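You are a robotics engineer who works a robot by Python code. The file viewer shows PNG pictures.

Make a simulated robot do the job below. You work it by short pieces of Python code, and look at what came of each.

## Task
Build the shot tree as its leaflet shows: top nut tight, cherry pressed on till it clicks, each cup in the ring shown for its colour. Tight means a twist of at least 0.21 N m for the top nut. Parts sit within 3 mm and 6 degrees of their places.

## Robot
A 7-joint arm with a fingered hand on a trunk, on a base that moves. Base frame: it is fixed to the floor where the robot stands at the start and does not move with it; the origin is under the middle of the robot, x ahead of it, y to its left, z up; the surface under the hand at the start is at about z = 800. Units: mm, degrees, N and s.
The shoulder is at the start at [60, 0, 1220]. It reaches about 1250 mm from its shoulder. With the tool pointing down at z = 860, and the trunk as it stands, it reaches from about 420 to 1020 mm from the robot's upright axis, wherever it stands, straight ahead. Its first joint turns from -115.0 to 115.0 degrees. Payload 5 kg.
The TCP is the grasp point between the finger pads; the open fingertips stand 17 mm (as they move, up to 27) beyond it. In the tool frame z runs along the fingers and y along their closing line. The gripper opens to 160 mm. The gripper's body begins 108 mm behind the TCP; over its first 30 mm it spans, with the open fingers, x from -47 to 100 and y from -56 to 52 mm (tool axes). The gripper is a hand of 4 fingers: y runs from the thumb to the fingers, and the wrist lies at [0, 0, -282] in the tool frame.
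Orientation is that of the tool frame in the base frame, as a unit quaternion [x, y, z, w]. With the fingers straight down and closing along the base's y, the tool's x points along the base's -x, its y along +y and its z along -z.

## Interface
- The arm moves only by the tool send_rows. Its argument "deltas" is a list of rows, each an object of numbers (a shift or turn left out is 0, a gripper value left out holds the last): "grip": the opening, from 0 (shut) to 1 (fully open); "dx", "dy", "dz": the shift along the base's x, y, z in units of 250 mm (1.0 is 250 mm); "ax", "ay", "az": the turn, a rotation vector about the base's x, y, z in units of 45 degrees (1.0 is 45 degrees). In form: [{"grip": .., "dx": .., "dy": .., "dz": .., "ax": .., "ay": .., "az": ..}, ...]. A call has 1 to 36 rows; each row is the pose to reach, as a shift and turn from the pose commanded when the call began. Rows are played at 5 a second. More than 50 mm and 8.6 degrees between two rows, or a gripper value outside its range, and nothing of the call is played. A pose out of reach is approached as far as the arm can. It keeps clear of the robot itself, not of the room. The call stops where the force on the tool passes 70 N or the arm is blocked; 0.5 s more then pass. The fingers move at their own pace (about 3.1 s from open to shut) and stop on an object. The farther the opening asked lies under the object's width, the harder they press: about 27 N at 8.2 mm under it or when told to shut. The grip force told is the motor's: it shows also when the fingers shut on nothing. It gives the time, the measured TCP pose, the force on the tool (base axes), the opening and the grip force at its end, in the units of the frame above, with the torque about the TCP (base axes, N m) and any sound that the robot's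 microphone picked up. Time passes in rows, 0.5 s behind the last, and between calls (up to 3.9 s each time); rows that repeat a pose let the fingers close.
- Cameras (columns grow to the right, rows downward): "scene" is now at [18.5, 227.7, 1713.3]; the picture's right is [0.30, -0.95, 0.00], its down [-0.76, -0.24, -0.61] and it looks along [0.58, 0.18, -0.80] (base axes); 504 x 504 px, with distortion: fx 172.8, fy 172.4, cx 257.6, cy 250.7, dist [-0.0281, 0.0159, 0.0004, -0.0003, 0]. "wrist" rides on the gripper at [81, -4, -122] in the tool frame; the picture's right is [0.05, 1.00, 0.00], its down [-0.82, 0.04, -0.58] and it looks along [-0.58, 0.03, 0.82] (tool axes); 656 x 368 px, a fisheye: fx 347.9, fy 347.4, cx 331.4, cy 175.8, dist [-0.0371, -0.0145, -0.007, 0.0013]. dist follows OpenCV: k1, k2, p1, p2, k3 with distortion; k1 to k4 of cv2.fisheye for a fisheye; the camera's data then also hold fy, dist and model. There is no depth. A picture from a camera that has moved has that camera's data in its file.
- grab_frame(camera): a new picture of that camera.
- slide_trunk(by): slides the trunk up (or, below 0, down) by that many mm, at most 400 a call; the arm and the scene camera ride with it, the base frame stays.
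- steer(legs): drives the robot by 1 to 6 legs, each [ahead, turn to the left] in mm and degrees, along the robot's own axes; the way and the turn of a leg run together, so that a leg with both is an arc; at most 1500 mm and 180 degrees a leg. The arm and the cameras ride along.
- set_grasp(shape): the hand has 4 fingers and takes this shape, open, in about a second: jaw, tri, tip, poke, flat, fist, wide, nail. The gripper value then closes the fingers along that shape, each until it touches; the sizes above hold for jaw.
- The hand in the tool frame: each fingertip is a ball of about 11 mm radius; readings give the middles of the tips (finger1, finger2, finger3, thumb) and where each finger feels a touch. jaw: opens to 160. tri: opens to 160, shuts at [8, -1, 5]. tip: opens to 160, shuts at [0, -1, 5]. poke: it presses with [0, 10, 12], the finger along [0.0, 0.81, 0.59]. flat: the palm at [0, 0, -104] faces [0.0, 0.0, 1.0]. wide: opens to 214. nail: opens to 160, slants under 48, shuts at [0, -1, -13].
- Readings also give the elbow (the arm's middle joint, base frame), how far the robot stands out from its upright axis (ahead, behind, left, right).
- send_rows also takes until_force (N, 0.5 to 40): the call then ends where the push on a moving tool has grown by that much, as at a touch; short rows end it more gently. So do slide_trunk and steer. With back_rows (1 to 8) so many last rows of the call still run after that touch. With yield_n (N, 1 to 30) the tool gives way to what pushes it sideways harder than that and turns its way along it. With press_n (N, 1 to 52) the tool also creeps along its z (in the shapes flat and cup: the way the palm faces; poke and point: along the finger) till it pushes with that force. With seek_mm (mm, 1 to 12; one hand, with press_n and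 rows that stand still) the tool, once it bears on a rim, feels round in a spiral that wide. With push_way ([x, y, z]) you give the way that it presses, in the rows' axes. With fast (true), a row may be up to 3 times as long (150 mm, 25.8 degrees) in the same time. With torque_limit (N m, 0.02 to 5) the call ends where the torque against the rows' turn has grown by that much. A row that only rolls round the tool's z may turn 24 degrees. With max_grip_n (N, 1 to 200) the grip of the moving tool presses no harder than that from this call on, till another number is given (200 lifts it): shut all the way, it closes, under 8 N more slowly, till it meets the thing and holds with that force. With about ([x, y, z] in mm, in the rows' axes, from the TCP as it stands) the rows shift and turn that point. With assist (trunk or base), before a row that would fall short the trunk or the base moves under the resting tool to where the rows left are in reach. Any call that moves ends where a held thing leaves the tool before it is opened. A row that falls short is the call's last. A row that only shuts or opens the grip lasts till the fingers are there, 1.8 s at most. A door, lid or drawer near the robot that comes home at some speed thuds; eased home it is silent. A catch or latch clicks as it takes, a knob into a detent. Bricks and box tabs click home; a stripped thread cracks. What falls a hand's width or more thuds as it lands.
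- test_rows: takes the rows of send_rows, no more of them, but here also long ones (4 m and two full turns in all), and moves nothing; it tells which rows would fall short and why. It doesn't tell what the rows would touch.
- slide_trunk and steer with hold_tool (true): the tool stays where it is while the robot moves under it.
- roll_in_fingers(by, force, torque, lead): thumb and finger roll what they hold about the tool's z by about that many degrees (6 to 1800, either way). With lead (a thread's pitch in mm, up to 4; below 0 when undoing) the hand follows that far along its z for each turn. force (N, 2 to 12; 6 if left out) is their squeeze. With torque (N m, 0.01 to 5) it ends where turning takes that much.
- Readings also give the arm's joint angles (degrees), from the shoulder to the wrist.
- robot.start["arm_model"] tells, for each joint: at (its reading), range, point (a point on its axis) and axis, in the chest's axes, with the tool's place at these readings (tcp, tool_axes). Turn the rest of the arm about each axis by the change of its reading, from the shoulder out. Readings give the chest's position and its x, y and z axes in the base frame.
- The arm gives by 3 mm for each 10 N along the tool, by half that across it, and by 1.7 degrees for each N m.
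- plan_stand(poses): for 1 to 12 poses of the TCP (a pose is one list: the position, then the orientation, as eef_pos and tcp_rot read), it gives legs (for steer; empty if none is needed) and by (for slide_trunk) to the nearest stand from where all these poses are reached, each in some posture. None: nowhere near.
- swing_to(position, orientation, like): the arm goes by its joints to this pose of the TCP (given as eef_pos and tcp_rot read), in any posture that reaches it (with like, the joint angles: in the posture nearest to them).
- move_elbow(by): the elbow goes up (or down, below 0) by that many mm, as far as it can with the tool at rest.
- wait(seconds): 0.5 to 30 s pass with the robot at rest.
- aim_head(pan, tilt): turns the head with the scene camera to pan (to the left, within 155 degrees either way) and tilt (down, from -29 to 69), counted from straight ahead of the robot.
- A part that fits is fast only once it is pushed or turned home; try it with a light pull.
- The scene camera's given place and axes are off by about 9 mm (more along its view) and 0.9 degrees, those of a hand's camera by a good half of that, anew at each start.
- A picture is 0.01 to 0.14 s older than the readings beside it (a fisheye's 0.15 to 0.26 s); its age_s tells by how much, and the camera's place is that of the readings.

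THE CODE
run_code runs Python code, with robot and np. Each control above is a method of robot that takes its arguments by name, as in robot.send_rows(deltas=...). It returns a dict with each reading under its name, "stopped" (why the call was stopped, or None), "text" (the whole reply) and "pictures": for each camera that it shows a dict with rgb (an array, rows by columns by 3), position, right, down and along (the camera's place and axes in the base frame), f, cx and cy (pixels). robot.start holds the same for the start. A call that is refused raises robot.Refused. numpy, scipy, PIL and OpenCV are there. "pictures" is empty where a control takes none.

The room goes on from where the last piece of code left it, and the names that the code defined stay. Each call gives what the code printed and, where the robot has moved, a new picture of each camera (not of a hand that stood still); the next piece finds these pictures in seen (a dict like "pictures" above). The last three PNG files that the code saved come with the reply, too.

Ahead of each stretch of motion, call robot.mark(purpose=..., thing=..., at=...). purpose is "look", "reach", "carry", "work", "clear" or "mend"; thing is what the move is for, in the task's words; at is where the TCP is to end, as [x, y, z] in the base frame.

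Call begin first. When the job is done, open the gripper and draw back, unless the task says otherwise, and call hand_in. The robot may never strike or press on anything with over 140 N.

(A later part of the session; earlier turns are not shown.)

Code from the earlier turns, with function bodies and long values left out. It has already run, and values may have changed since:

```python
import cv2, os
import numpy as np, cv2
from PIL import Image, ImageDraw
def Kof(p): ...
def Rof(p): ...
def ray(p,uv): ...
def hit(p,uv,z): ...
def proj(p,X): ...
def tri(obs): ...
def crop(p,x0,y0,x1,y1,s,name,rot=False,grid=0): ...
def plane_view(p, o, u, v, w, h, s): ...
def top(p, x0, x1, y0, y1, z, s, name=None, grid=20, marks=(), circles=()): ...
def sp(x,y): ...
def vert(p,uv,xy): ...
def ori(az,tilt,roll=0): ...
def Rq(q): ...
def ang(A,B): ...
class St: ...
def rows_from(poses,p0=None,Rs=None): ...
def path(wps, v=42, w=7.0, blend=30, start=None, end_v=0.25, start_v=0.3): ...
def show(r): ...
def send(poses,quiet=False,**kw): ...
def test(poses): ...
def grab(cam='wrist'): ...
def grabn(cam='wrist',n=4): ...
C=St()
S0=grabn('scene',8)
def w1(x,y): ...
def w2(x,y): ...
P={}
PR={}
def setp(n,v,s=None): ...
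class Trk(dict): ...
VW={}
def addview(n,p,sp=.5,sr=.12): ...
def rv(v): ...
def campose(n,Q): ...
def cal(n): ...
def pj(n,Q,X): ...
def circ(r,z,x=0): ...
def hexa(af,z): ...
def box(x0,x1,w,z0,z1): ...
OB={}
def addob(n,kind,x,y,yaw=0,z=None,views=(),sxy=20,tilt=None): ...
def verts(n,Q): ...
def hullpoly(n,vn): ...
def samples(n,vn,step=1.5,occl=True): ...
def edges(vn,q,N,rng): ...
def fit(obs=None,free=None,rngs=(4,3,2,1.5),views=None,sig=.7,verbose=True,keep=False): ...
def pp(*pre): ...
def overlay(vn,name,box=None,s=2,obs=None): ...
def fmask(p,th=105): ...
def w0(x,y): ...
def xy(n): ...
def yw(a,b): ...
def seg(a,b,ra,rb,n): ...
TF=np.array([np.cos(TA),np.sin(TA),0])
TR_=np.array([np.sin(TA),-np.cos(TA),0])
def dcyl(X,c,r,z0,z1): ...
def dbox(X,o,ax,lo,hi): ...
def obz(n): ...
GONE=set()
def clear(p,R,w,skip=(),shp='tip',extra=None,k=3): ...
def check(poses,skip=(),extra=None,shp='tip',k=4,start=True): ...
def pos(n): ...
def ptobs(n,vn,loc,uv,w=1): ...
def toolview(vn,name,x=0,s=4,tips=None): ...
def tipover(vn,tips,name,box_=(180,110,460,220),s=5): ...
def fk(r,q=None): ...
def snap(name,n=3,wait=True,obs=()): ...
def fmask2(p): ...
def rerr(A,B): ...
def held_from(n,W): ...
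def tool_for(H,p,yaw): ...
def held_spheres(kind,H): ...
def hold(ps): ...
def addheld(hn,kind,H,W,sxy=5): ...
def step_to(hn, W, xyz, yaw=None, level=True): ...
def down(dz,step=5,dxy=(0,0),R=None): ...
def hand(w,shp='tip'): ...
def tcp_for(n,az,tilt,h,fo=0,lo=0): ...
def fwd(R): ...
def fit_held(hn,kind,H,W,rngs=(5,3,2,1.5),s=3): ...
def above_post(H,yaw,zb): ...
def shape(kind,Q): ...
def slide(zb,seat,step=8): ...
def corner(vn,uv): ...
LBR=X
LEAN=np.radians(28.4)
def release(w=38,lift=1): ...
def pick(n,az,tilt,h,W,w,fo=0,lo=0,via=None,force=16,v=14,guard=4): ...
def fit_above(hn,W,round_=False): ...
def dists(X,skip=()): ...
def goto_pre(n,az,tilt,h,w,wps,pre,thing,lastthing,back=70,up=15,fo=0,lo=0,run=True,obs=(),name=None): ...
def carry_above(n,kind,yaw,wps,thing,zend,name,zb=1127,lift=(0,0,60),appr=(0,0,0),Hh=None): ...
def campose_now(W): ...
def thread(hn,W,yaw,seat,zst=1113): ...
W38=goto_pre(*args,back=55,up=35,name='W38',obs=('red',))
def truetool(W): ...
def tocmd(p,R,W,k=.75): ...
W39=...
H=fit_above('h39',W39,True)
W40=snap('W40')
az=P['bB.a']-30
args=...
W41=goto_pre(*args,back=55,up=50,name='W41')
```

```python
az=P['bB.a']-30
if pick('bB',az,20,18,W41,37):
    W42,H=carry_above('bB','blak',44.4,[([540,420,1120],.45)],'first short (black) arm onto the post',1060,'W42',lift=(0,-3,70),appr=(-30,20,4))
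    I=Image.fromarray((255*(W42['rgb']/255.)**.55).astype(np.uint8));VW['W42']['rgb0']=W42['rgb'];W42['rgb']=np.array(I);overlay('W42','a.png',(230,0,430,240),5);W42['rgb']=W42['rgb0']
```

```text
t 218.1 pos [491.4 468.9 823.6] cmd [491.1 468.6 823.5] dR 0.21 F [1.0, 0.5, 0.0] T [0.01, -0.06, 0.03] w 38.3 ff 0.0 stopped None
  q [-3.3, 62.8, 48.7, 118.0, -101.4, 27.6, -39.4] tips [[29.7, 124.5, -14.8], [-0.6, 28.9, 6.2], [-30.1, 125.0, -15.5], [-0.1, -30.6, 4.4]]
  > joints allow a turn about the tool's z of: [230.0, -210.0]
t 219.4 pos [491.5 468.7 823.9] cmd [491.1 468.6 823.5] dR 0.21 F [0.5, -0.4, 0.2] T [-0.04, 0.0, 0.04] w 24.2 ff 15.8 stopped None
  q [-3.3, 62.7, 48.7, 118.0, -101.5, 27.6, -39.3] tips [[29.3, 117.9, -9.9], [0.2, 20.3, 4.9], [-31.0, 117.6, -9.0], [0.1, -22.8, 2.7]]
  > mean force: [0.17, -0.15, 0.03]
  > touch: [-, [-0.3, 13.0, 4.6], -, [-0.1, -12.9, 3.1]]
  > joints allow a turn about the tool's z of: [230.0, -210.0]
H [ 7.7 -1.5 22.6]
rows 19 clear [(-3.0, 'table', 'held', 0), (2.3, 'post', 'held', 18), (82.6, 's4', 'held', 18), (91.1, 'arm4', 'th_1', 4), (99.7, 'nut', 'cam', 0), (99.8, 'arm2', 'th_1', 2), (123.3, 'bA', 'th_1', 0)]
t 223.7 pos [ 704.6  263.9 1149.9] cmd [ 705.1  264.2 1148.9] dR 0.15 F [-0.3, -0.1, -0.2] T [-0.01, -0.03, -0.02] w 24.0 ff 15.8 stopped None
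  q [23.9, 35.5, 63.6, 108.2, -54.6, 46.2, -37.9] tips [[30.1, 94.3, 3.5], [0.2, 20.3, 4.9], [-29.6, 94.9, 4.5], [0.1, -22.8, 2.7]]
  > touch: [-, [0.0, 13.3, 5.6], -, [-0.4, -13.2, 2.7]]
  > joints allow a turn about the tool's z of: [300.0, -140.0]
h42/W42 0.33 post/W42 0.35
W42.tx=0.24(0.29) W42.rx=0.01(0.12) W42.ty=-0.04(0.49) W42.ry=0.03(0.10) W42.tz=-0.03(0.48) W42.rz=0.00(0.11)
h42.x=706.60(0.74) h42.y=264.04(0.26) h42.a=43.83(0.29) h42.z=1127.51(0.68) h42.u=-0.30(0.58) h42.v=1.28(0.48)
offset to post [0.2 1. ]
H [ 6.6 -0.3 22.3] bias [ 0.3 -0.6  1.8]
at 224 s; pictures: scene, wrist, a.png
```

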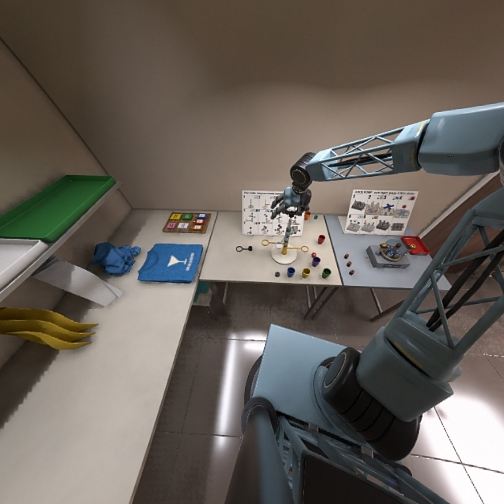

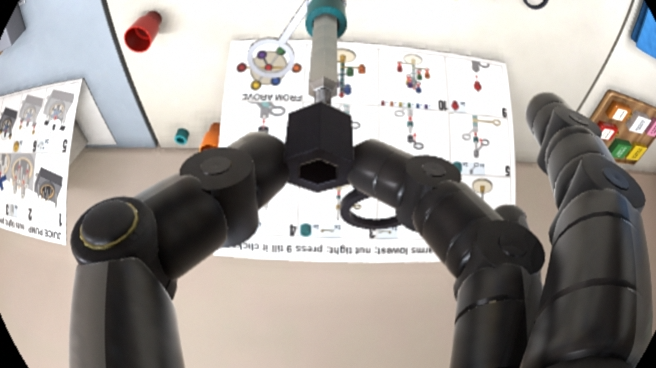

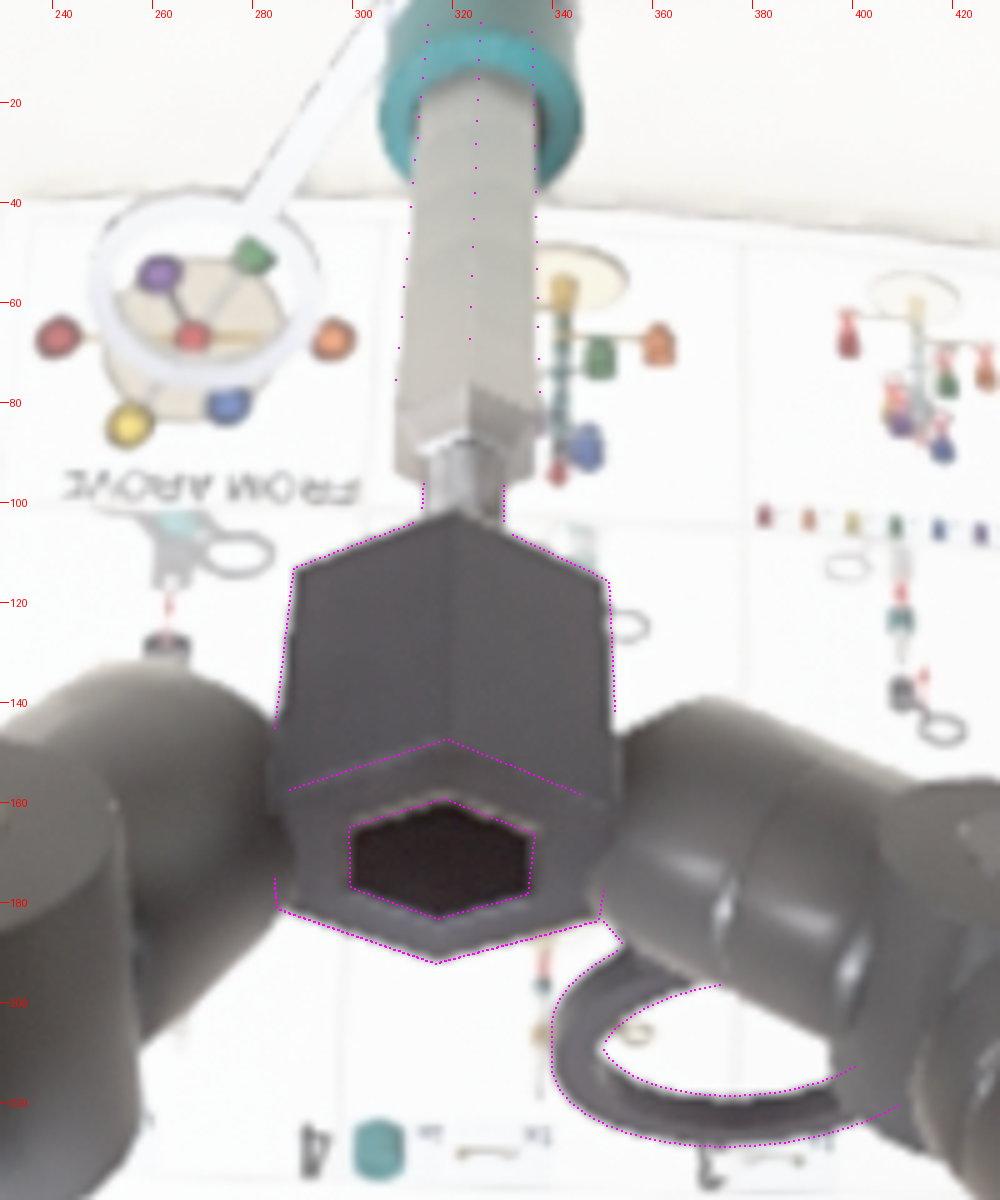

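```python
r=thread('h42',W42,44.4,1037.5)
W43=snap('W43');addheld('h43','blak',H,W43,2);print(pos('h43'),P['h43.a'],C.r['elbow'])
overlay('W43','a.png',s=2,obs=['h43','arm4','arm3'])
GONE.discard('arm5');setp('arm5.z',1037.7,1)
for n in('h42','h43'): OB[n]['views']=[]
print(pos('sp3'),pos('orange'))
for vn,uvs in(('W38',[(306,318),(195,323),(440,297)]),('W18',[(378,204),(240,226)]),('W26',[(88,172),(345,233)])):
    print(vn,hit(cal(vn),uvs,P['tab.z']).round(1).tolist(),hit(cal(vn),uvs,P['tab.z'])@TF)
crop(W38,170,270,470,368,4,'b.png',grid=10)
```

```text
short by [-0.5 -2.1  2.6] [-0.6 -0.9  3.3]
t 227.3 pos [ 705.4  264.9 1100.5] cmd [ 705.4  264.9 1100.5] dR 0.00 F [0.6, -0.2, -0.1] T [0.0, -0.02, 0.0] w 23.9 ff 15.7 stopped None
  q [20.7, 36.8, 58.3, 111.2, -60.5, 40.2, -32.9] tips [[30.1, 94.3, 3.5], [0.2, 20.3, 4.9], [-29.6, 94.9, 4.5], [0.1, -22.8, 2.7]]
  > touch: [-, [-0.2, 13.1, 5.3], -, [0.3, -12.1, 3.8]]
  > joints allow a turn about the tool's z of: [310.0, -150.0]
t 228.7 pos [ 705.   264.8 1067.8] cmd [ 705.   264.8 1067.8] dR 0.00 F [1.9, -0.2, -0.4] T [0.0, 0.02, 0.01] w 23.5 ff 16.5 stopped None
  q [18.1, 38.3, 54.6, 112.4, -64.2, 37.4, -29.4] tips [[30.1, 94.3, 3.5], [0.2, 20.3, 4.9], [-29.6, 94.9, 4.5], [0.1, -22.8, 2.7]]
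  > touch: [-, [-0.5, 12.9, 4.7], -, [0.1, -13.0, 4.3]]
  > joints allow a turn about the tool's z of: [310.0, -150.0]
t 230.3 pos [ 705.7  265.1 1058.5] cmd [ 705.7  265.1 1058.5] dR 0.00 F [0.6, -0.9, 1.5] T [-0.04, -0.01, 0.01] w 23.5 ff 16.0 stopped stopped in row 5: the force on the tool changed by as much as was asked; the commanded pose now lies on the row's line, as far along as the tool got
  q [17.4, 38.7, 53.5, 112.5, -65.2, 36.7, -28.5] tips [[30.1, 94.3, 3.5], [0.2, 20.3, 4.9], [-29.6, 94.9, 4.5], [0.1, -22.8, 2.7]]
  > touch: [-, [0.6, 13.1, 4.5], -, [-0.2, -13.1, 3.9]]
  > joints allow a turn about the tool's z of: [310.0, -150.0]
  > stopped in row 5: the force on the tool changed by as much as was asked; the commanded pose now lies on the row's line, as far along as the tool got
went 42.0 bottom at 1036.382059167905 expected 1037.5
[ 707.9  266.5 1038. ] 44.39808905122513 [386.9, -65.1, 1592.0]
[1120.2   98.6  801.7] [1089.3  168.2  801.7]
W38 [[1181.8, 35.9, 801.7], [1233.4, -158.2, 801.7], [1132.5, 212.4, 801.7]] [1152.2 1152.9 1149.3]
W18 [[1181.8, 33.2, 801.7], [1226.0, -158.2, 801.7]] [1151.5 1145.7]
W26 [[1181.6, 45.2, 801.7], [1099.6, 360.5, 801.7]] [1154.4 1155.1]
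at 231 s; pictures: scene, wrist, a.png, b.png
```

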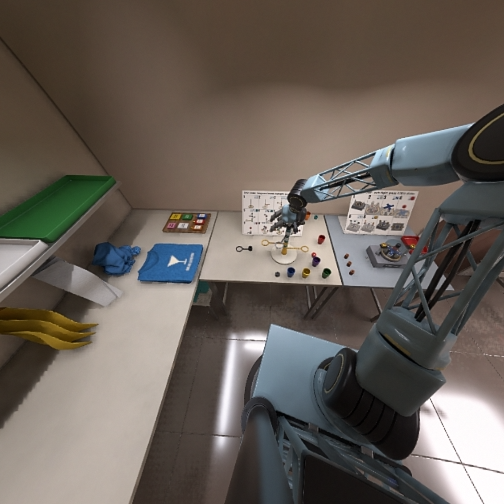

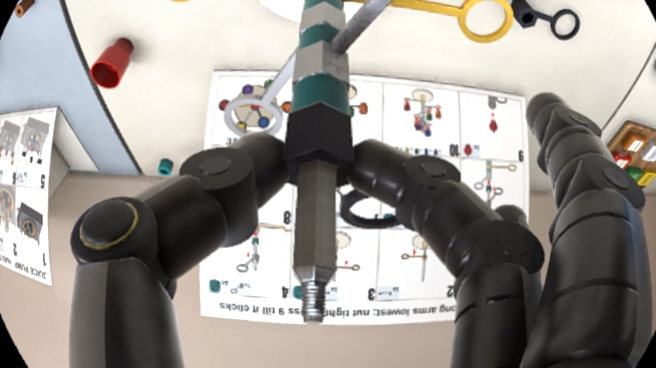

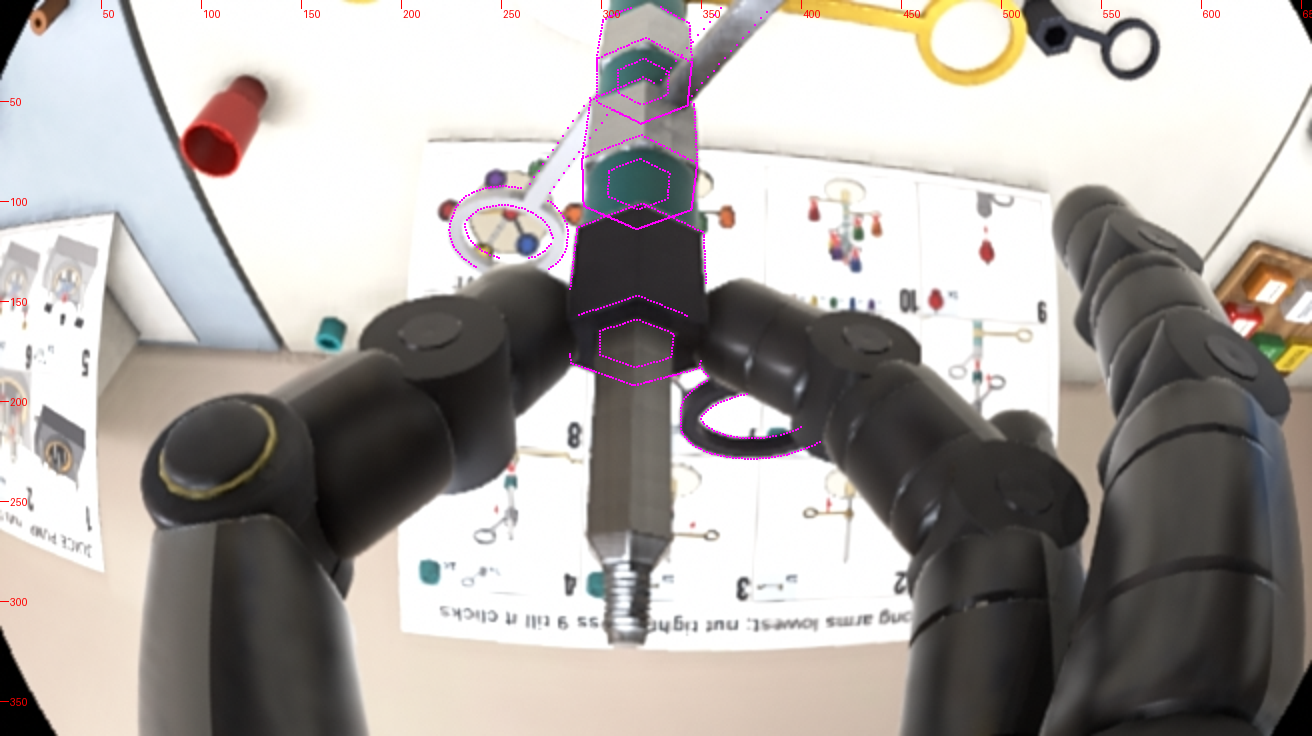

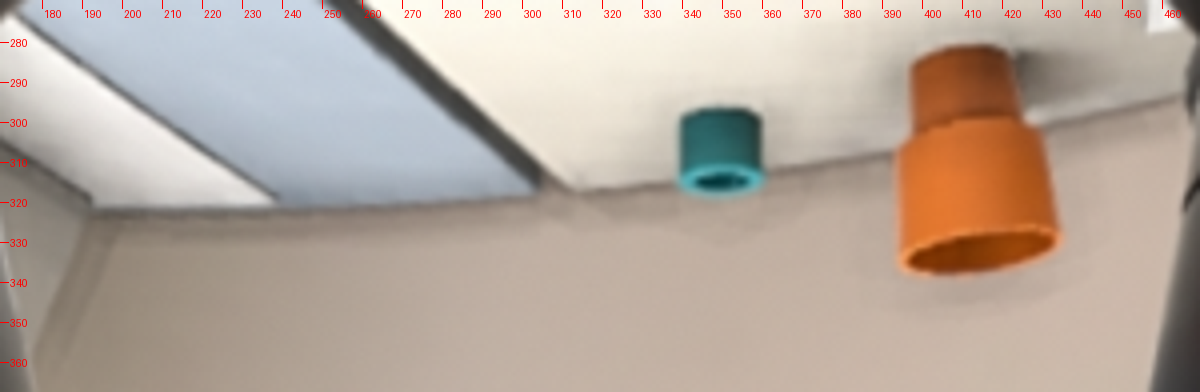

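```python
_d2=dists
def dists(X,skip=()):
    D=_d2(X,skip);D['wall']=1152-X@TF
    up=np.array([0,0,1])*np.cos(LEAN)+TF*np.sin(LEAN)
    D['leafstay']=dbox(X,LBR,[-TR_,TF,[0,0,1]],[120,100,0],[300,192,200])
    return D
def wristr(p,R): w=p-R[:,2]*282;return round(np.hypot(w[0],w[1])),round(w[2])
res=[]
for t in(-35,-28,-20,-10,10,20,28,34):
  for az in range(-180,180,5):
    p,R=tcp_for('sp3',az,t,16.8);c=clear(p,R,35,skip=('sp3','table'),shp='grip',k=2)
    res.append((c[0][0],t,az,wristr(p,R),c))
for x in sorted(res,reverse=True)[:14]: print(x[1:])
print()
for x in sorted([x for x in res if x[3][0]<1015],reverse=True)[:5]: print(x[1:])
res=[]
for t in(-45,-35,-20,-10,10,20,30,40,50):
  for az in range(-180,180,6):
    p,R=tcp_for('orange',az,t,44);c=clear(p,R,52,skip=('orange','sp3'),shp='grip',k=2)
    res.append((c[0][0],t,az,wristr(p,R),c))
print()
for x in sorted(res,reverse=True)[:14]: print(x[1:])
```

```text
(34, 60, (1040, 1056), [(4.9, 'orange', 'gidle-30'), (6.9, 'wall', 'th_1')])
(28, 60, (1052, 1072), [(3.2, 'orange', 'gidle-30'), (3.3, 'wall', 'th_1')])
(34, 65, (1053, 1056), [(1.3, 'wall', 'th_1'), (11.5, 'orange', 'gidle-30')])
(34, 55, (1028, 1056), [(-1.4, 'orange', 'gidle-30'), (12.8, 'wall', 'th_1')])
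(20, 60, (1070, 1088), [(-2.0, 'wall', 'th_1'), (-0.1, 'orange', 'gidle-30')])
(28, 65, (1063, 1072), [(-2.1, 'wall', 'th_1'), (9.8, 'orange', 'gidle-30')])
(28, 55, (1042, 1072), [(-3.3, 'orange', 'gidle-30'), (8.8, 'wall', 'th_1')])
(34, 70, (1066, 1056), [(-4.2, 'wall', 'th_1'), (5.7, 'leaflet2', 'wrist')])
(-28, 155, (1010, 1072), [(-5.8, 'wall', 'cam'), (-2.0, 'orange', 'th_1')])
(-35, -160, (967, 1054), [(-5.8, 'orange', 'th_1'), (-1.2, 'wall', 'gidle30')])
(20, 55, (1063, 1088), [(-6.7, 'orange', 'gidle-30'), (3.1, 'wall', 'th_1')])
(-28, 160, (1004, 1072), [(-6.7, 'orange', 'th_1'), (-4.7, 'wall', 'cam')])
(20, 65, (1078, 1088), [(-6.8, 'wall', 'th_1'), (6.6, 'orange', 'gidle-30')])
(28, 70, (1074, 1072), [(-7.2, 'wall', 'th_1'), (16.5, 'orange', 'gidle-30')])

(-28, 155, (1010, 1072), [(-5.8, 'wall', 'cam'), (-2.0, 'orange', 'th_1')])
(-35, -160, (967, 1054), [(-5.8, 'orange', 'th_1'), (-1.2, 'wall', 'gidle30')])
(-28, 160, (1004, 1072), [(-6.7, 'orange', 'th_1'), (-4.7, 'wall', 'cam')])
(-28, -160, (995, 1072), [(-8.9, 'orange', 'th_1'), (-3.1, 'wall', 'gidle30')])
(-35, -155, (972, 1054), [(-9.0, 'wall', 'gidle30'), (-0.7, 'orange', 'th_1')])

(20, 48, (1027, 1115), [(18.3, 'leaflet', 'gidle30'), (22.2, 'table', 'gidle30')])
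(20, 42, (1021, 1115), [(18.3, 'leaflet', 'gidle30'), (22.2, 'table', 'gidle30')])
(20, 36, (1015, 1115), [(18.3, 'leaflet', 'gidle30'), (22.2, 'table', 'gidle30')])
(20, 30, (1011, 1115), [(18.0, 'leaflet', 'wrist'), (22.2, 'table', 'gidle30')])
(20, 54, (1035, 1115), [(15.6, 'wall', 'th_1'), (18.3, 'leaflet', 'gidle30')])
(30, 60, (1018, 1094), [(15.0, 'leaflet', 'gidle30'), (15.9, 'wall', 'th_1')])
(30, 54, (1005, 1094), [(13.5, 'leaflet', 'gidle30'), (17.5, 'table', 'gidle30')])
(30, 48, (994, 1094), [(13.5, 'leaflet', 'gidle30'), (17.5, 'table', 'gidle30')])
(30, 42, (985, 1094), [(13.5, 'leaflet', 'gidle30'), (17.5, 'table', 'gidle30')])
(30, 36, (976, 1094), [(13.5, 'leaflet', 'gidle30'), (17.5, 'table', 'gidle30')])
(30, 30, (969, 1094), [(13.5, 'leaflet', 'gidle30'), (17.5, 'table', 'gidle30')])
(30, 24, (964, 1094), [(13.5, 'leaflet', 'gidle30'), (17.5, 'table', 'gidle30')])
(40, 66, (1013, 1066), [(13.2, 'table', 'gidle30'), (14.4, 'leaflet', 'gidle30')])
(10, 36, (1058, 1128), [(13.2, 'leaflet', 'wrist'), (15.5, 'wall', 'palm')])
at 231 s; pictures: none, as the robot has not moved
```

```python
ims=[np.array(crop(VW[v],x-25,y-25,x+25,y+25,6,'t.png',grid=10)) for v,x,y in(('W41',313,342),('W21',398,320),('W20',395,300),('W22',292,330))]
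ims.append(np.array(crop(S0,60,110,110,160,6,'t.png',grid=10)))
im=np.concatenate(ims,1).astype(float);Image.fromarray(np.clip((im-90)*2.2+90,0,255).astype(np.uint8)).save('a.png');os.remove('t.png')
```

```text
at 231 s; pictures: a.png
```

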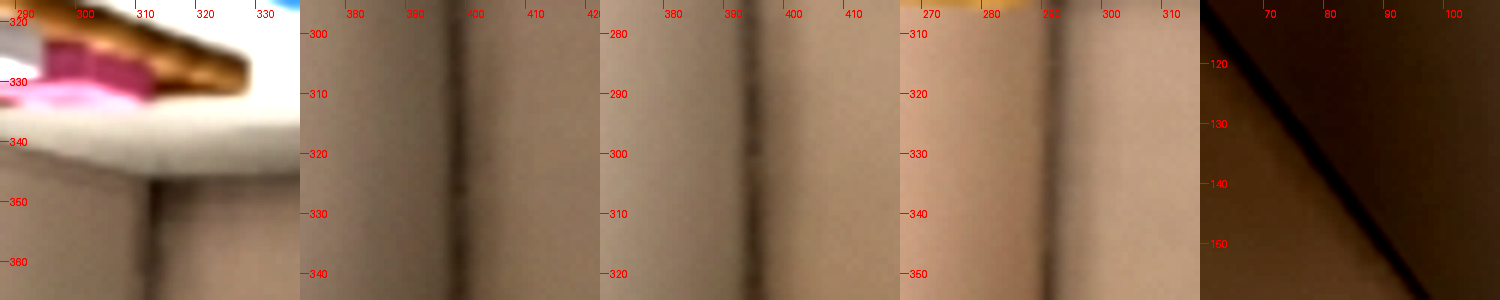

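```python
obs=[(cal('W41'),[312.3,360]),(cal('W21'),[398.5,320]),(cal('W20'),[395.2,300]),(cal('W22'),[291.8,330]),(S0,[78.5,135])]
A=[];b=[]
for c,uv in obs:
    d=ray(c,uv)[0][:2];d/=np.linalg.norm(d);n=np.array([-d[1],d[0]]);A.append(n);b.append(n@c['position'][:2])
A=np.array(A);b=np.array(b)
for sel in([0,1,2,3],[0,1,2,3,4]):
    X=np.linalg.lstsq(A[sel],b[sel],rcond=None)[0];print(X,X@TF[:2],A@X-b)
```

```text
[ 801.7 1558.2] 1170.890506028096 [-0.1  2.5 -2.7  0.3 -5.6]
[ 803.4 1570.7] 1175.6885831392044 [ 1.6  2.1 -3.2  0.3 -0.8]
at 231 s; pictures: none, as the robot has not moved
```

```python
_d3=dists
def dists(X,skip=()):
    D=_d3(X,skip);D['wall']=1166-X@TF;return D
for az,t in((64,32),(66,32),(68,32),(66,34)):
    p,R=tcp_for('sp3',az,t,16.8);print(az,t,wristr(p,R),clear(p,R,35,skip=('sp3','table'),shp='grip',k=4))
pg,Rg=tcp_for('sp3',66,32,16.8)
rel=release();f=fwd(C.R);p0=C.p.copy();b=p0-f*45+[0,0,45]
mid=np.array([900,20,1000.])
pa=path([(b,C.R,38),(np.array([720,110,1130.]),ori(30,24),37),(mid,ori(62,31),37)],start=rel[-1],blend=60,v=42)
check(rel+pa,k=5);check(pa[2:],k=5,start=False);test(rel+pa)
print(clear(mid+[100,0,0],ori(62,31),37))
pre=pg-Rg[:,2]*48
check(path([(pre+[-20,-20,40],Rg,36),(pre,Rg,36),(pg,Rg,36)],start=(mid+[100,0,0],ori(62,31),37),v=20),start=False,k=6)
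```

```text
64 32 (1053, 1062) [(9.6, 'orange', 'gidle-30'), (15.3, 'wall', 'th_1'), (23.5, 'leaflet2', 'wrist'), (44.6, 'leaflet', 'gidle-30')]
66 32 (1058, 1062) [(12.3, 'orange', 'gidle-30'), (13.1, 'wall', 'th_1'), (18.9, 'leaflet2', 'wrist'), (46.5, 'leaflet', 'gidle-30')]
68 32 (1063, 1062) [(10.9, 'wall', 'th_1'), (14.4, 'leaflet2', 'wrist'), (14.9, 'orange', 'gidle-30'), (48.6, 'leaflet', 'gidle-30')]
66 34 (1055, 1056) [(12.8, 'orange', 'gidle-30'), (14.1, 'wall', 'th_1'), (15.3, 'leaflet2', 'wrist'), (47.4, 'leaflet', 'gidle-30')]
rows 16 clear [(-0.3, 'arm5', 'f2_0', 0), (6.5, 'post', 'f2_0', 0), (9.2, 's4', 'f2_0', 0), (26.4, 'arm4', 'f2_0', 0), (50.1, 's3', 'f2_0', 0)]
rows 12 clear [(22.2, 'post', 'f2_0', 0), (37.8, 'arm5', 'f2_0', 0), (59.6, 's4', 'f2_0', 0), (78.1, 'arm4', 'f2_0', 0), (101.2, 's3', 'f2_0', 0)]
every row is in reach
fingertips at the last pose, as now bent (base frame): [[805.0, 44.0, 982.0], [883.0, 32.0, 996.0], [829.0, 89.0, 1012.0], [921.0, 11.0, 998.0]]
[(75.8, 'leaflet2', 'th_1'), (126.2, 'red', 'idle30'), (127.6, 'pump', 'cam')]
rows 14 clear [(1.1, 'leaflet2', 'cam', 8), (5.0, 'table', 'f2_0', 12), (5.9, 'sp3', 'th_0', 12), (13.0, 'wall', 'th_1', 12), (25.4, 'orange', 'f2_0', 12), (50.5, 'leaflet', 'idle-30', 12)]
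at 231 s; pictures: scene, wrist
```

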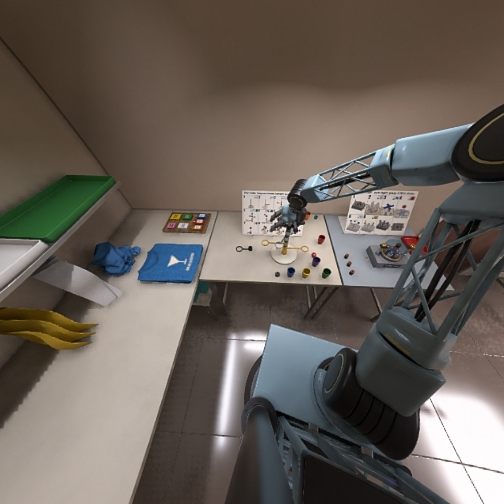

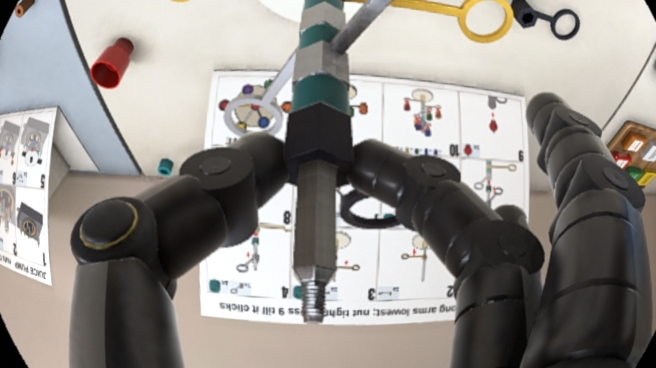

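```python
def c2(x,y): return [x/2-.5,y/2-.5]
B2,e=tri([(cal('W43'),c2(117,214)),(cal('W29'),c2(126,91)),(cal('W31'),c2(56,223)),(cal('W34'),c2(125,245)),(cal('W36'),[20+1027/2-.5,157/2-.5]),(cal('W38'),[27,269])]);print(B2,e)
T2,e=tri([(cal('W43'),c2(102,568)),(cal('W29'),c2(110,438)),(cal('W31'),c2(100,586)),(cal('W7'),c2(141,377)),(cal('W40'),c2(128,671))]);print(T2,e)
print((T2-B2)@TR_,np.degrees(np.arctan2((T2-B2)@TF,(T2-B2)[2])))
_d4=dists
def dists(X,skip=()):
    D=_d4(X,skip);up=np.array([0,0,1])*np.cos(LEAN)+TF*np.sin(LEAN);nb=TF*np.cos(LEAN)-np.array([0,0,1])*np.sin(LEAN)
    D['leaflet2']=np.minimum(dbox(X,B2,[TR_,up,nb],[-2,0,-2],[430,305,6]),dbox(X,B2,[TR_,TF,[0,0,1]],[-2,0,-10],[430,190,0]));return D
mid=np.array([915,55,1010.])
pre=pg+[-3,-1,50]
check(path([(pre+[-35,-8,70],Rg,36),(pre,Rg,36),(pg,Rg,36)],start=(mid+[100,0,0],ori(62,31),37),v=20),start=False,k=6)
pa=path([(b,C.R,38),(np.array([720,110,1130.]),ori(30,24),37),(mid,ori(62,31),37)],start=rel[-1],blend=60,v=42)
check(pa[2:],k=5,start=False)
check(path([(mid+[100,0,0],ori(62,31),37)],start=pa[-1]),start=False)
```

```text
[887.3 -11.8 900.1] [array([-1.8, -5.3]), array([  4.9, -10.5]), array([-9.3, 25.4]), array([-9., 15.]), array([-40.2,   9.9]), array([120.4,  26.4])]
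[1151.5  -73.7 1067. ] [array([0.6, 0.6]), array([-0.4, -0.5]), array([-0.2, -0. ]), array([-0.1, -0. ]), array([0.2, 0.2])]
126.91917951842451 55.161569497112175
rows 14 clear [(-64.8, 'leaflet2', 'wrist', 7), (5.0, 'table', 'f2_0', 12), (5.8, 'sp3', 'th_0', 12), (13.0, 'wall', 'th_1', 12), (24.9, 'orange', 'f2_0', 11), (29.9, 'leaflet', 'idle-30', 5)]
rows 12 clear [(-9.0, 'leaflet2', 'th_1', 10), (22.2, 'post', 'f2_0', 0), (37.7, 'arm5', 'f2_0', 0), (59.5, 's4', 'f2_0', 0), (77.9, 'arm4', 'f2_0', 0)]
rows 5 clear [(-19.1, 'leaflet2', 'th_2', 0), (101.6, 'leaflet', 'idle-30', 3), (112.6, 'arm3', 'idle-30', 0), (127.1, 'wall', 'th_1', 3)]
at 231 s; pictures: none, as the robot has not moved
```

```python
B2,e=tri([(cal('W43'),c2(117,214)),(cal('W29'),c2(126,91)),(cal('W31'),c2(56,223)),(cal('W34'),c2(125,245)),(cal('W36'),[20+1027/2-.5,157/2-.5]),(cal('W40'),c2(132,319))]);print(B2,e)
print((T2-B2)@TR_,np.degrees(np.arctan2((T2-B2)@TF,(T2-B2)[2])))
check(path([(pre+[-35,-8,70],Rg,36),(pre,Rg,36),(pg,Rg,36)],start=(mid+[100,0,0],ori(62,31),37),v=20),start=False,k=6)
check(pa[2:],k=5,start=False)
check(path([(mid+[100,0,0],ori(62,31),37)],start=pa[-1]),start=False)
```

```text
[1016.5 -113.8  803.4] [array([-0.2, -0. ]), array([0.5, 0.2]), array([ 0., -1.]), array([ 0.7, -0.9]), array([-0.3,  2.1]), array([0.8, 0.8])]
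-4.5327654834987605 28.097435157598596
rows 14 clear [(5.0, 'table', 'f2_0', 12), (5.8, 'sp3', 'th_0', 12), (13.0, 'wall', 'th_1', 12), (24.9, 'orange', 'f2_0', 11), (27.6, 'leaflet2', 'wrist', 12), (29.9, 'leaflet', 'idle-30', 5)]
rows 12 clear [(22.2, 'post', 'f2_0', 0), (37.7, 'arm5', 'f2_0', 0), (59.5, 's4', 'f2_0', 0), (77.9, 'arm4', 'f2_0', 0), (101.0, 's3', 'f2_0', 0)]
rows 5 clear [(98.8, 'leaflet2', 'th_1', 3), (101.6, 'leaflet', 'idle-30', 3), (112.6, 'arm3', 'idle-30', 0), (127.1, 'wall', 'th_1', 3)]
at 231 s; pictures: none, as the robot has not moved
```

```python
robot.mark(purpose='clear',thing='first short (black) arm',at=[float(x) for x in b]);send(rel,quiet=True)
robot.mark(purpose='reach',thing='fifth spacer',at=[float(x) for x in pg]);r=send(pa)
pb,Rb,off=C.p.copy(),C.R.copy(),C.p-np.array(r['eef_pos']);xy0=r['robot x, y, heading']
r=robot.steer(legs=[[100,0]]);C.r=r;xy1=r['robot x, y, heading'];print(xy0,xy1)
dR=rv([0,0,xy1[2]-xy0[2]]);C.p=dR@(pb-[xy0[0],xy0[1],0])+[xy1[0],xy1[1],0];C.R=dR@Rb;show(r)
W44=snap('W44',obs=('sp3','orange'))
overlay('W44','a.png',s=2)
```

```text
t 235.6 pos [ 918.2   54.5 1009.5] cmd [ 915.   55. 1010.] dR 0.26 F [-0.9, -0.6, -0.1] T [-0.04, -0.02, -0.05] w 36.9 ff 0.0 stopped None
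  q [42.0, 75.9, 75.3, 79.6, -55.2, 51.8, -125.9] tips [[30.4, 124.9, -14.9], [0.4, 28.9, 6.0], [-29.4, 125.1, -15.1], [0.2, -30.8, 4.4]]
  > joints allow a turn about the tool's z of: [360.0, -50.0]
[0.1, -0.8, 0.0] [104.8, 2.1, 0.3]
t 236.8 pos [1019.2   57.5 1011.6] cmd [1019.4   62.7 1010. ] dR 0.30 F [-0.7, 0.3, 0.0] T [0.0, -0.02, -0.01] w 37.1 ff 0.0 stopped None
  q [42.0, 75.8, 75.3, 79.7, -55.2, 51.8, -125.7] tips [[30.4, 124.9, -14.9], [0.4, 28.9, 6.0], [-29.4, 125.1, -15.1], [0.2, -30.8, 4.4]]
at 237 s; pictures: scene, wrist, a.png
```

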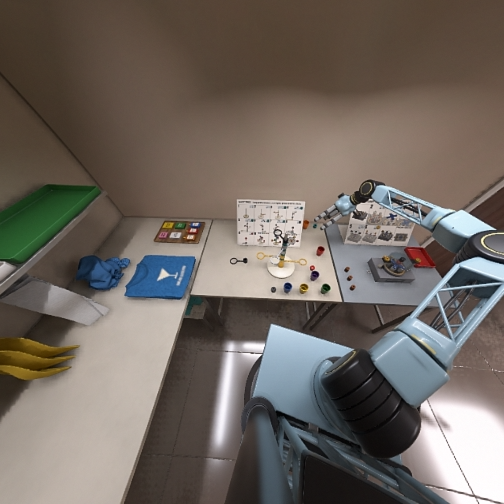

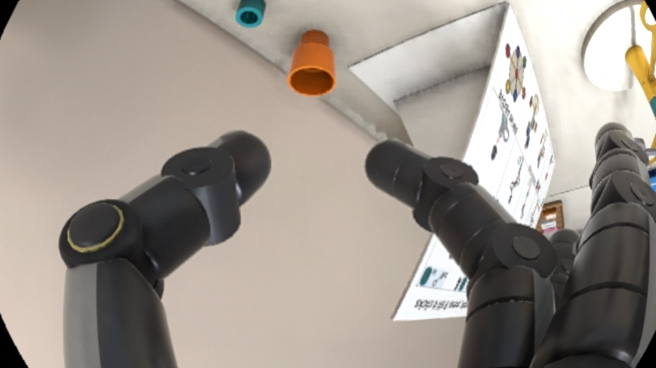

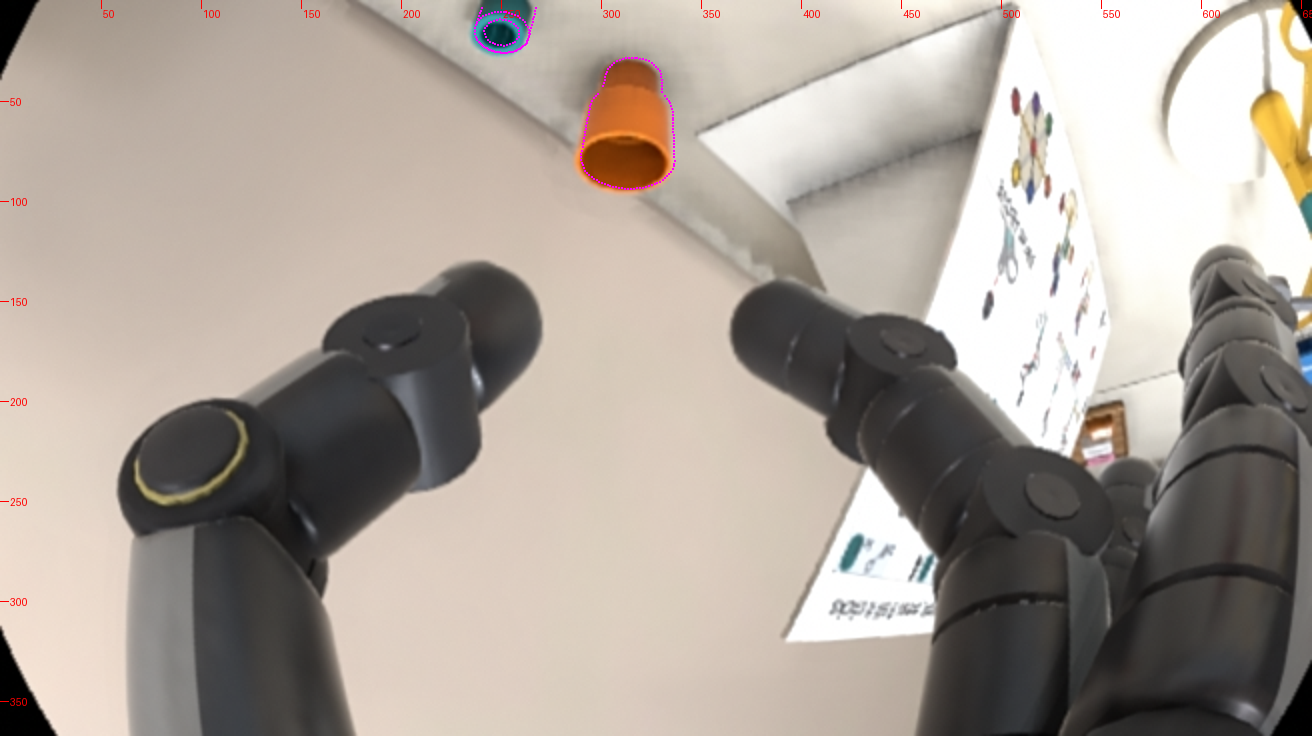

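```python
C.p=np.array(C.r['eef_pos'],float);C.R=Rq(C.r['tcp_rot']);print(C.r['elbow'])
for k in 'xyz': PR['W44.t'+k]=(0,1.5)
pa=path([(pre+[-35,-8,70],Rg,36),(pre,Rg,36)],v=32);check(pa);test(pa+[(pg,Rg,36)])
r=send(pa)
W45=snap('W45',obs=('sp3','orange'))
for k in 'xyz': PR['W45.t'+k]=(0,1.2)
fit(rngs=(5,3,2,1.5),views=['W44','W45']);pp('W44','W45','sp3','orange');print(truetool(W45)[0]-W45['cmd'],C.r['elbow'])
overlay('W45','a.png',s=2)
```

```text
[550.1, -296.5, 1332.4]
rows 8 clear [(16.2, 'wall', 'th_1', 7), (26.5, 'orange', 'f2_0', 7), (28.8, 'leaflet2', 'cam', 7), (30.2, 'leaflet', 'idle-30', 4)]
every row is in reach
fingertips at the last pose, as now bent (base frame): [[990.0, 117.0, 821.0], [1093.0, 112.0, 819.0], [1011.0, 164.0, 853.0], [1147.0, 86.0, 821.0]]
t 239.3 pos [1114.    96.1  873.6] cmd [1115.2   95.5  872.7] dR 0.18 F [-0.8, -0.2, 0.5] T [0.02, 0.02, 0.02] w 36.1 ff 0.1 stopped None
  q [27.3, 89.8, 73.8, 53.0, -54.6, 55.0, -141.9] tips [[30.4, 124.9, -14.9], [0.4, 28.9, 6.0], [-29.4, 125.1, -15.1], [0.2, -30.8, 4.4]]
  > joints allow a turn about the tool's z of: [350.0, -30.0]
sp3/W44 0.23 sp3/W45 0.34 orange/W44 0.48 orange/W45 0.43
W44.tx=1.30(0.74) W44.rx=0.03(0.11) W44.ty=-0.20(0.74) W44.ry=0.04(0.11) W44.tz=-1.19(0.86) W44.rz=0.02(0.11)
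W45.tx=1.19(0.58) W45.rx=-0.04(0.11) W45.ty=0.37(0.45) W45.ry=0.03(0.11) W45.tz=0.32(0.61) W45.rz=0.04(0.11)
sp3.x=1120.78(0.51) sp3.y=98.68(0.41)
orange.x=1089.55(0.50) orange.y=168.12(0.42)
[-1.7 -1.   1.2] [626.7, -190.4, 1205.5]
at 240 s; pictures: scene, wrist, a.png
```

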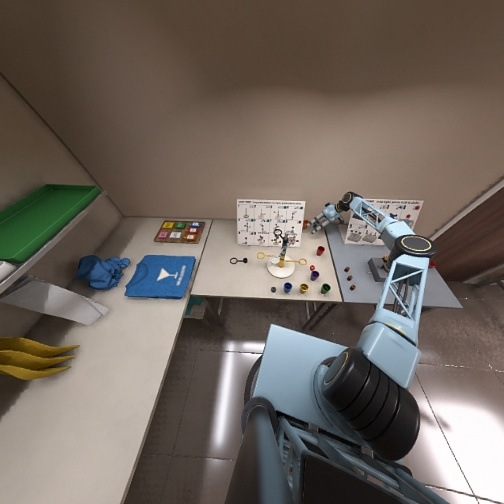

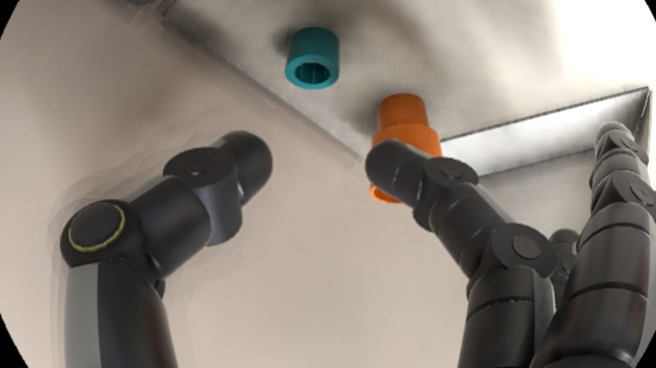

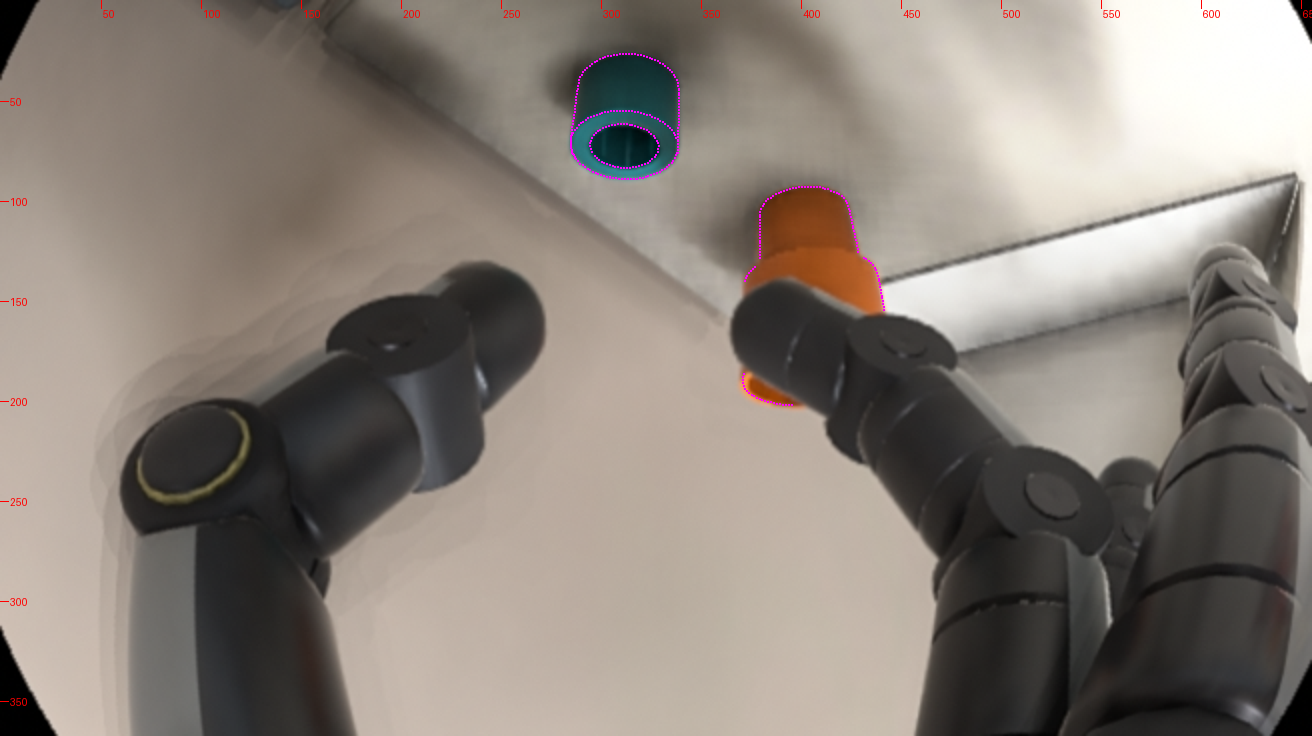

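```python
if pick('sp3',66,32,16.8,W45,36,via=np.array([0,0,24])):
    W46,H=carry_above('sp3','sp',-36,[([1020,55,1020],.1),([830,130,1175],.6)],'fifth spacer onto the post',1081,'W46',lift=(-10,-6,70),appr=(25,-25,0))
    print(C.r['elbow'])
```

```text
t 242.4 pos [1118.2   97.3  822.2] cmd [1120.1   97.4  821.4] dR 0.27 F [-0.2, 0.7, -0.4] T [-0.03, -0.02, 0.02] w 36.1 ff 0.0 stopped None
  q [25.3, 93.3, 72.6, 49.0, -54.3, 53.4, -144.9] tips [[30.4, 124.9, -14.9], [0.4, 28.9, 6.0], [-29.4, 125.1, -15.1], [0.2, -30.8, 4.4]]
  > joints allow a turn about the tool's z of: [350.0, -30.0]
t 243.9 pos [1118.2   97.3  822.6] cmd [1120.1   97.4  821.4] dR 0.21 F [0.6, 0.3, -0.7] T [-0.03, -0.04, -0.02] w 20.5 ff 16.4 stopped None
  q [25.3, 93.3, 72.6, 49.0, -54.3, 53.4, -144.8] tips [[30.3, 111.0, -4.3], [-0.1, 18.7, 5.6], [-30.2, 110.7, -3.8], [0.3, -21.7, 3.0]]
  > mean force: [0.0, 0.06, 0.13]
  > touch: [-, [0.2, 11.9, 6.6], -, [-0.5, -12.7, 3.5]]
  > joints allow a turn about the tool's z of: [350.0, -30.0]
H [10.1 -0.5 19.9]
rows 22 clear [(-7.9, 'table', 'gidle30', 0), (2.4, 'post', 'held', 21), (11.2, 'orange', 'gidle-30', 0), (12.9, 'wall', 'th_1', 0), (26.4, 'leaflet2', 'cam', 2), (34.9, 'leaflet', 'idle-30', 3), (58.3, 'arm5', 'held', 21)]
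t 248.9 pos [ 703.7  264.4 1149. ] cmd [ 703.9  263.6 1147.2] dR 0.32 F [0.4, 0.1, -0.3] T [-0.05, 0.04, 0.0] w 20.4 ff 15.8 stopped None
  q [33.2, 17.5, 64.9, 130.3, -57.7, 16.3, -41.4] tips [[30.0, 95.8, 5.3], [-0.1, 18.7, 5.6], [-30.1, 97.4, 2.7], [0.3, -21.7, 3.0]]
  > touch: [-, [-0.4, 12.4, 5.3], -, [0.1, -11.5, 3.9]]
  > joints allow a turn about the tool's z of: [330.0, -150.0]
h46/W46 0.85 post/W46 0.47
depth off pinch line 2.017545503291714
W46.tx=0.61(0.28) W46.rx=-0.11(0.10) W46.ty=0.60(0.34) W46.ry=0.10(0.10) W46.tz=0.07(0.48) W46.rz=0.04(0.11)
h46.x=707.05(0.75) h46.y=265.56(0.44) h46.z=1126.98(0.52) h46.u=-1.08(0.65) h46.v=0.99(0.55)
offset to post [-0.3 -0.4]
H [ 9.2 -0.5 21.5] bias [-0.1 -0.4  2.1]
[321.5, -58.9, 1687.5]
at 249 s; pictures: scene, wrist, a.png
```

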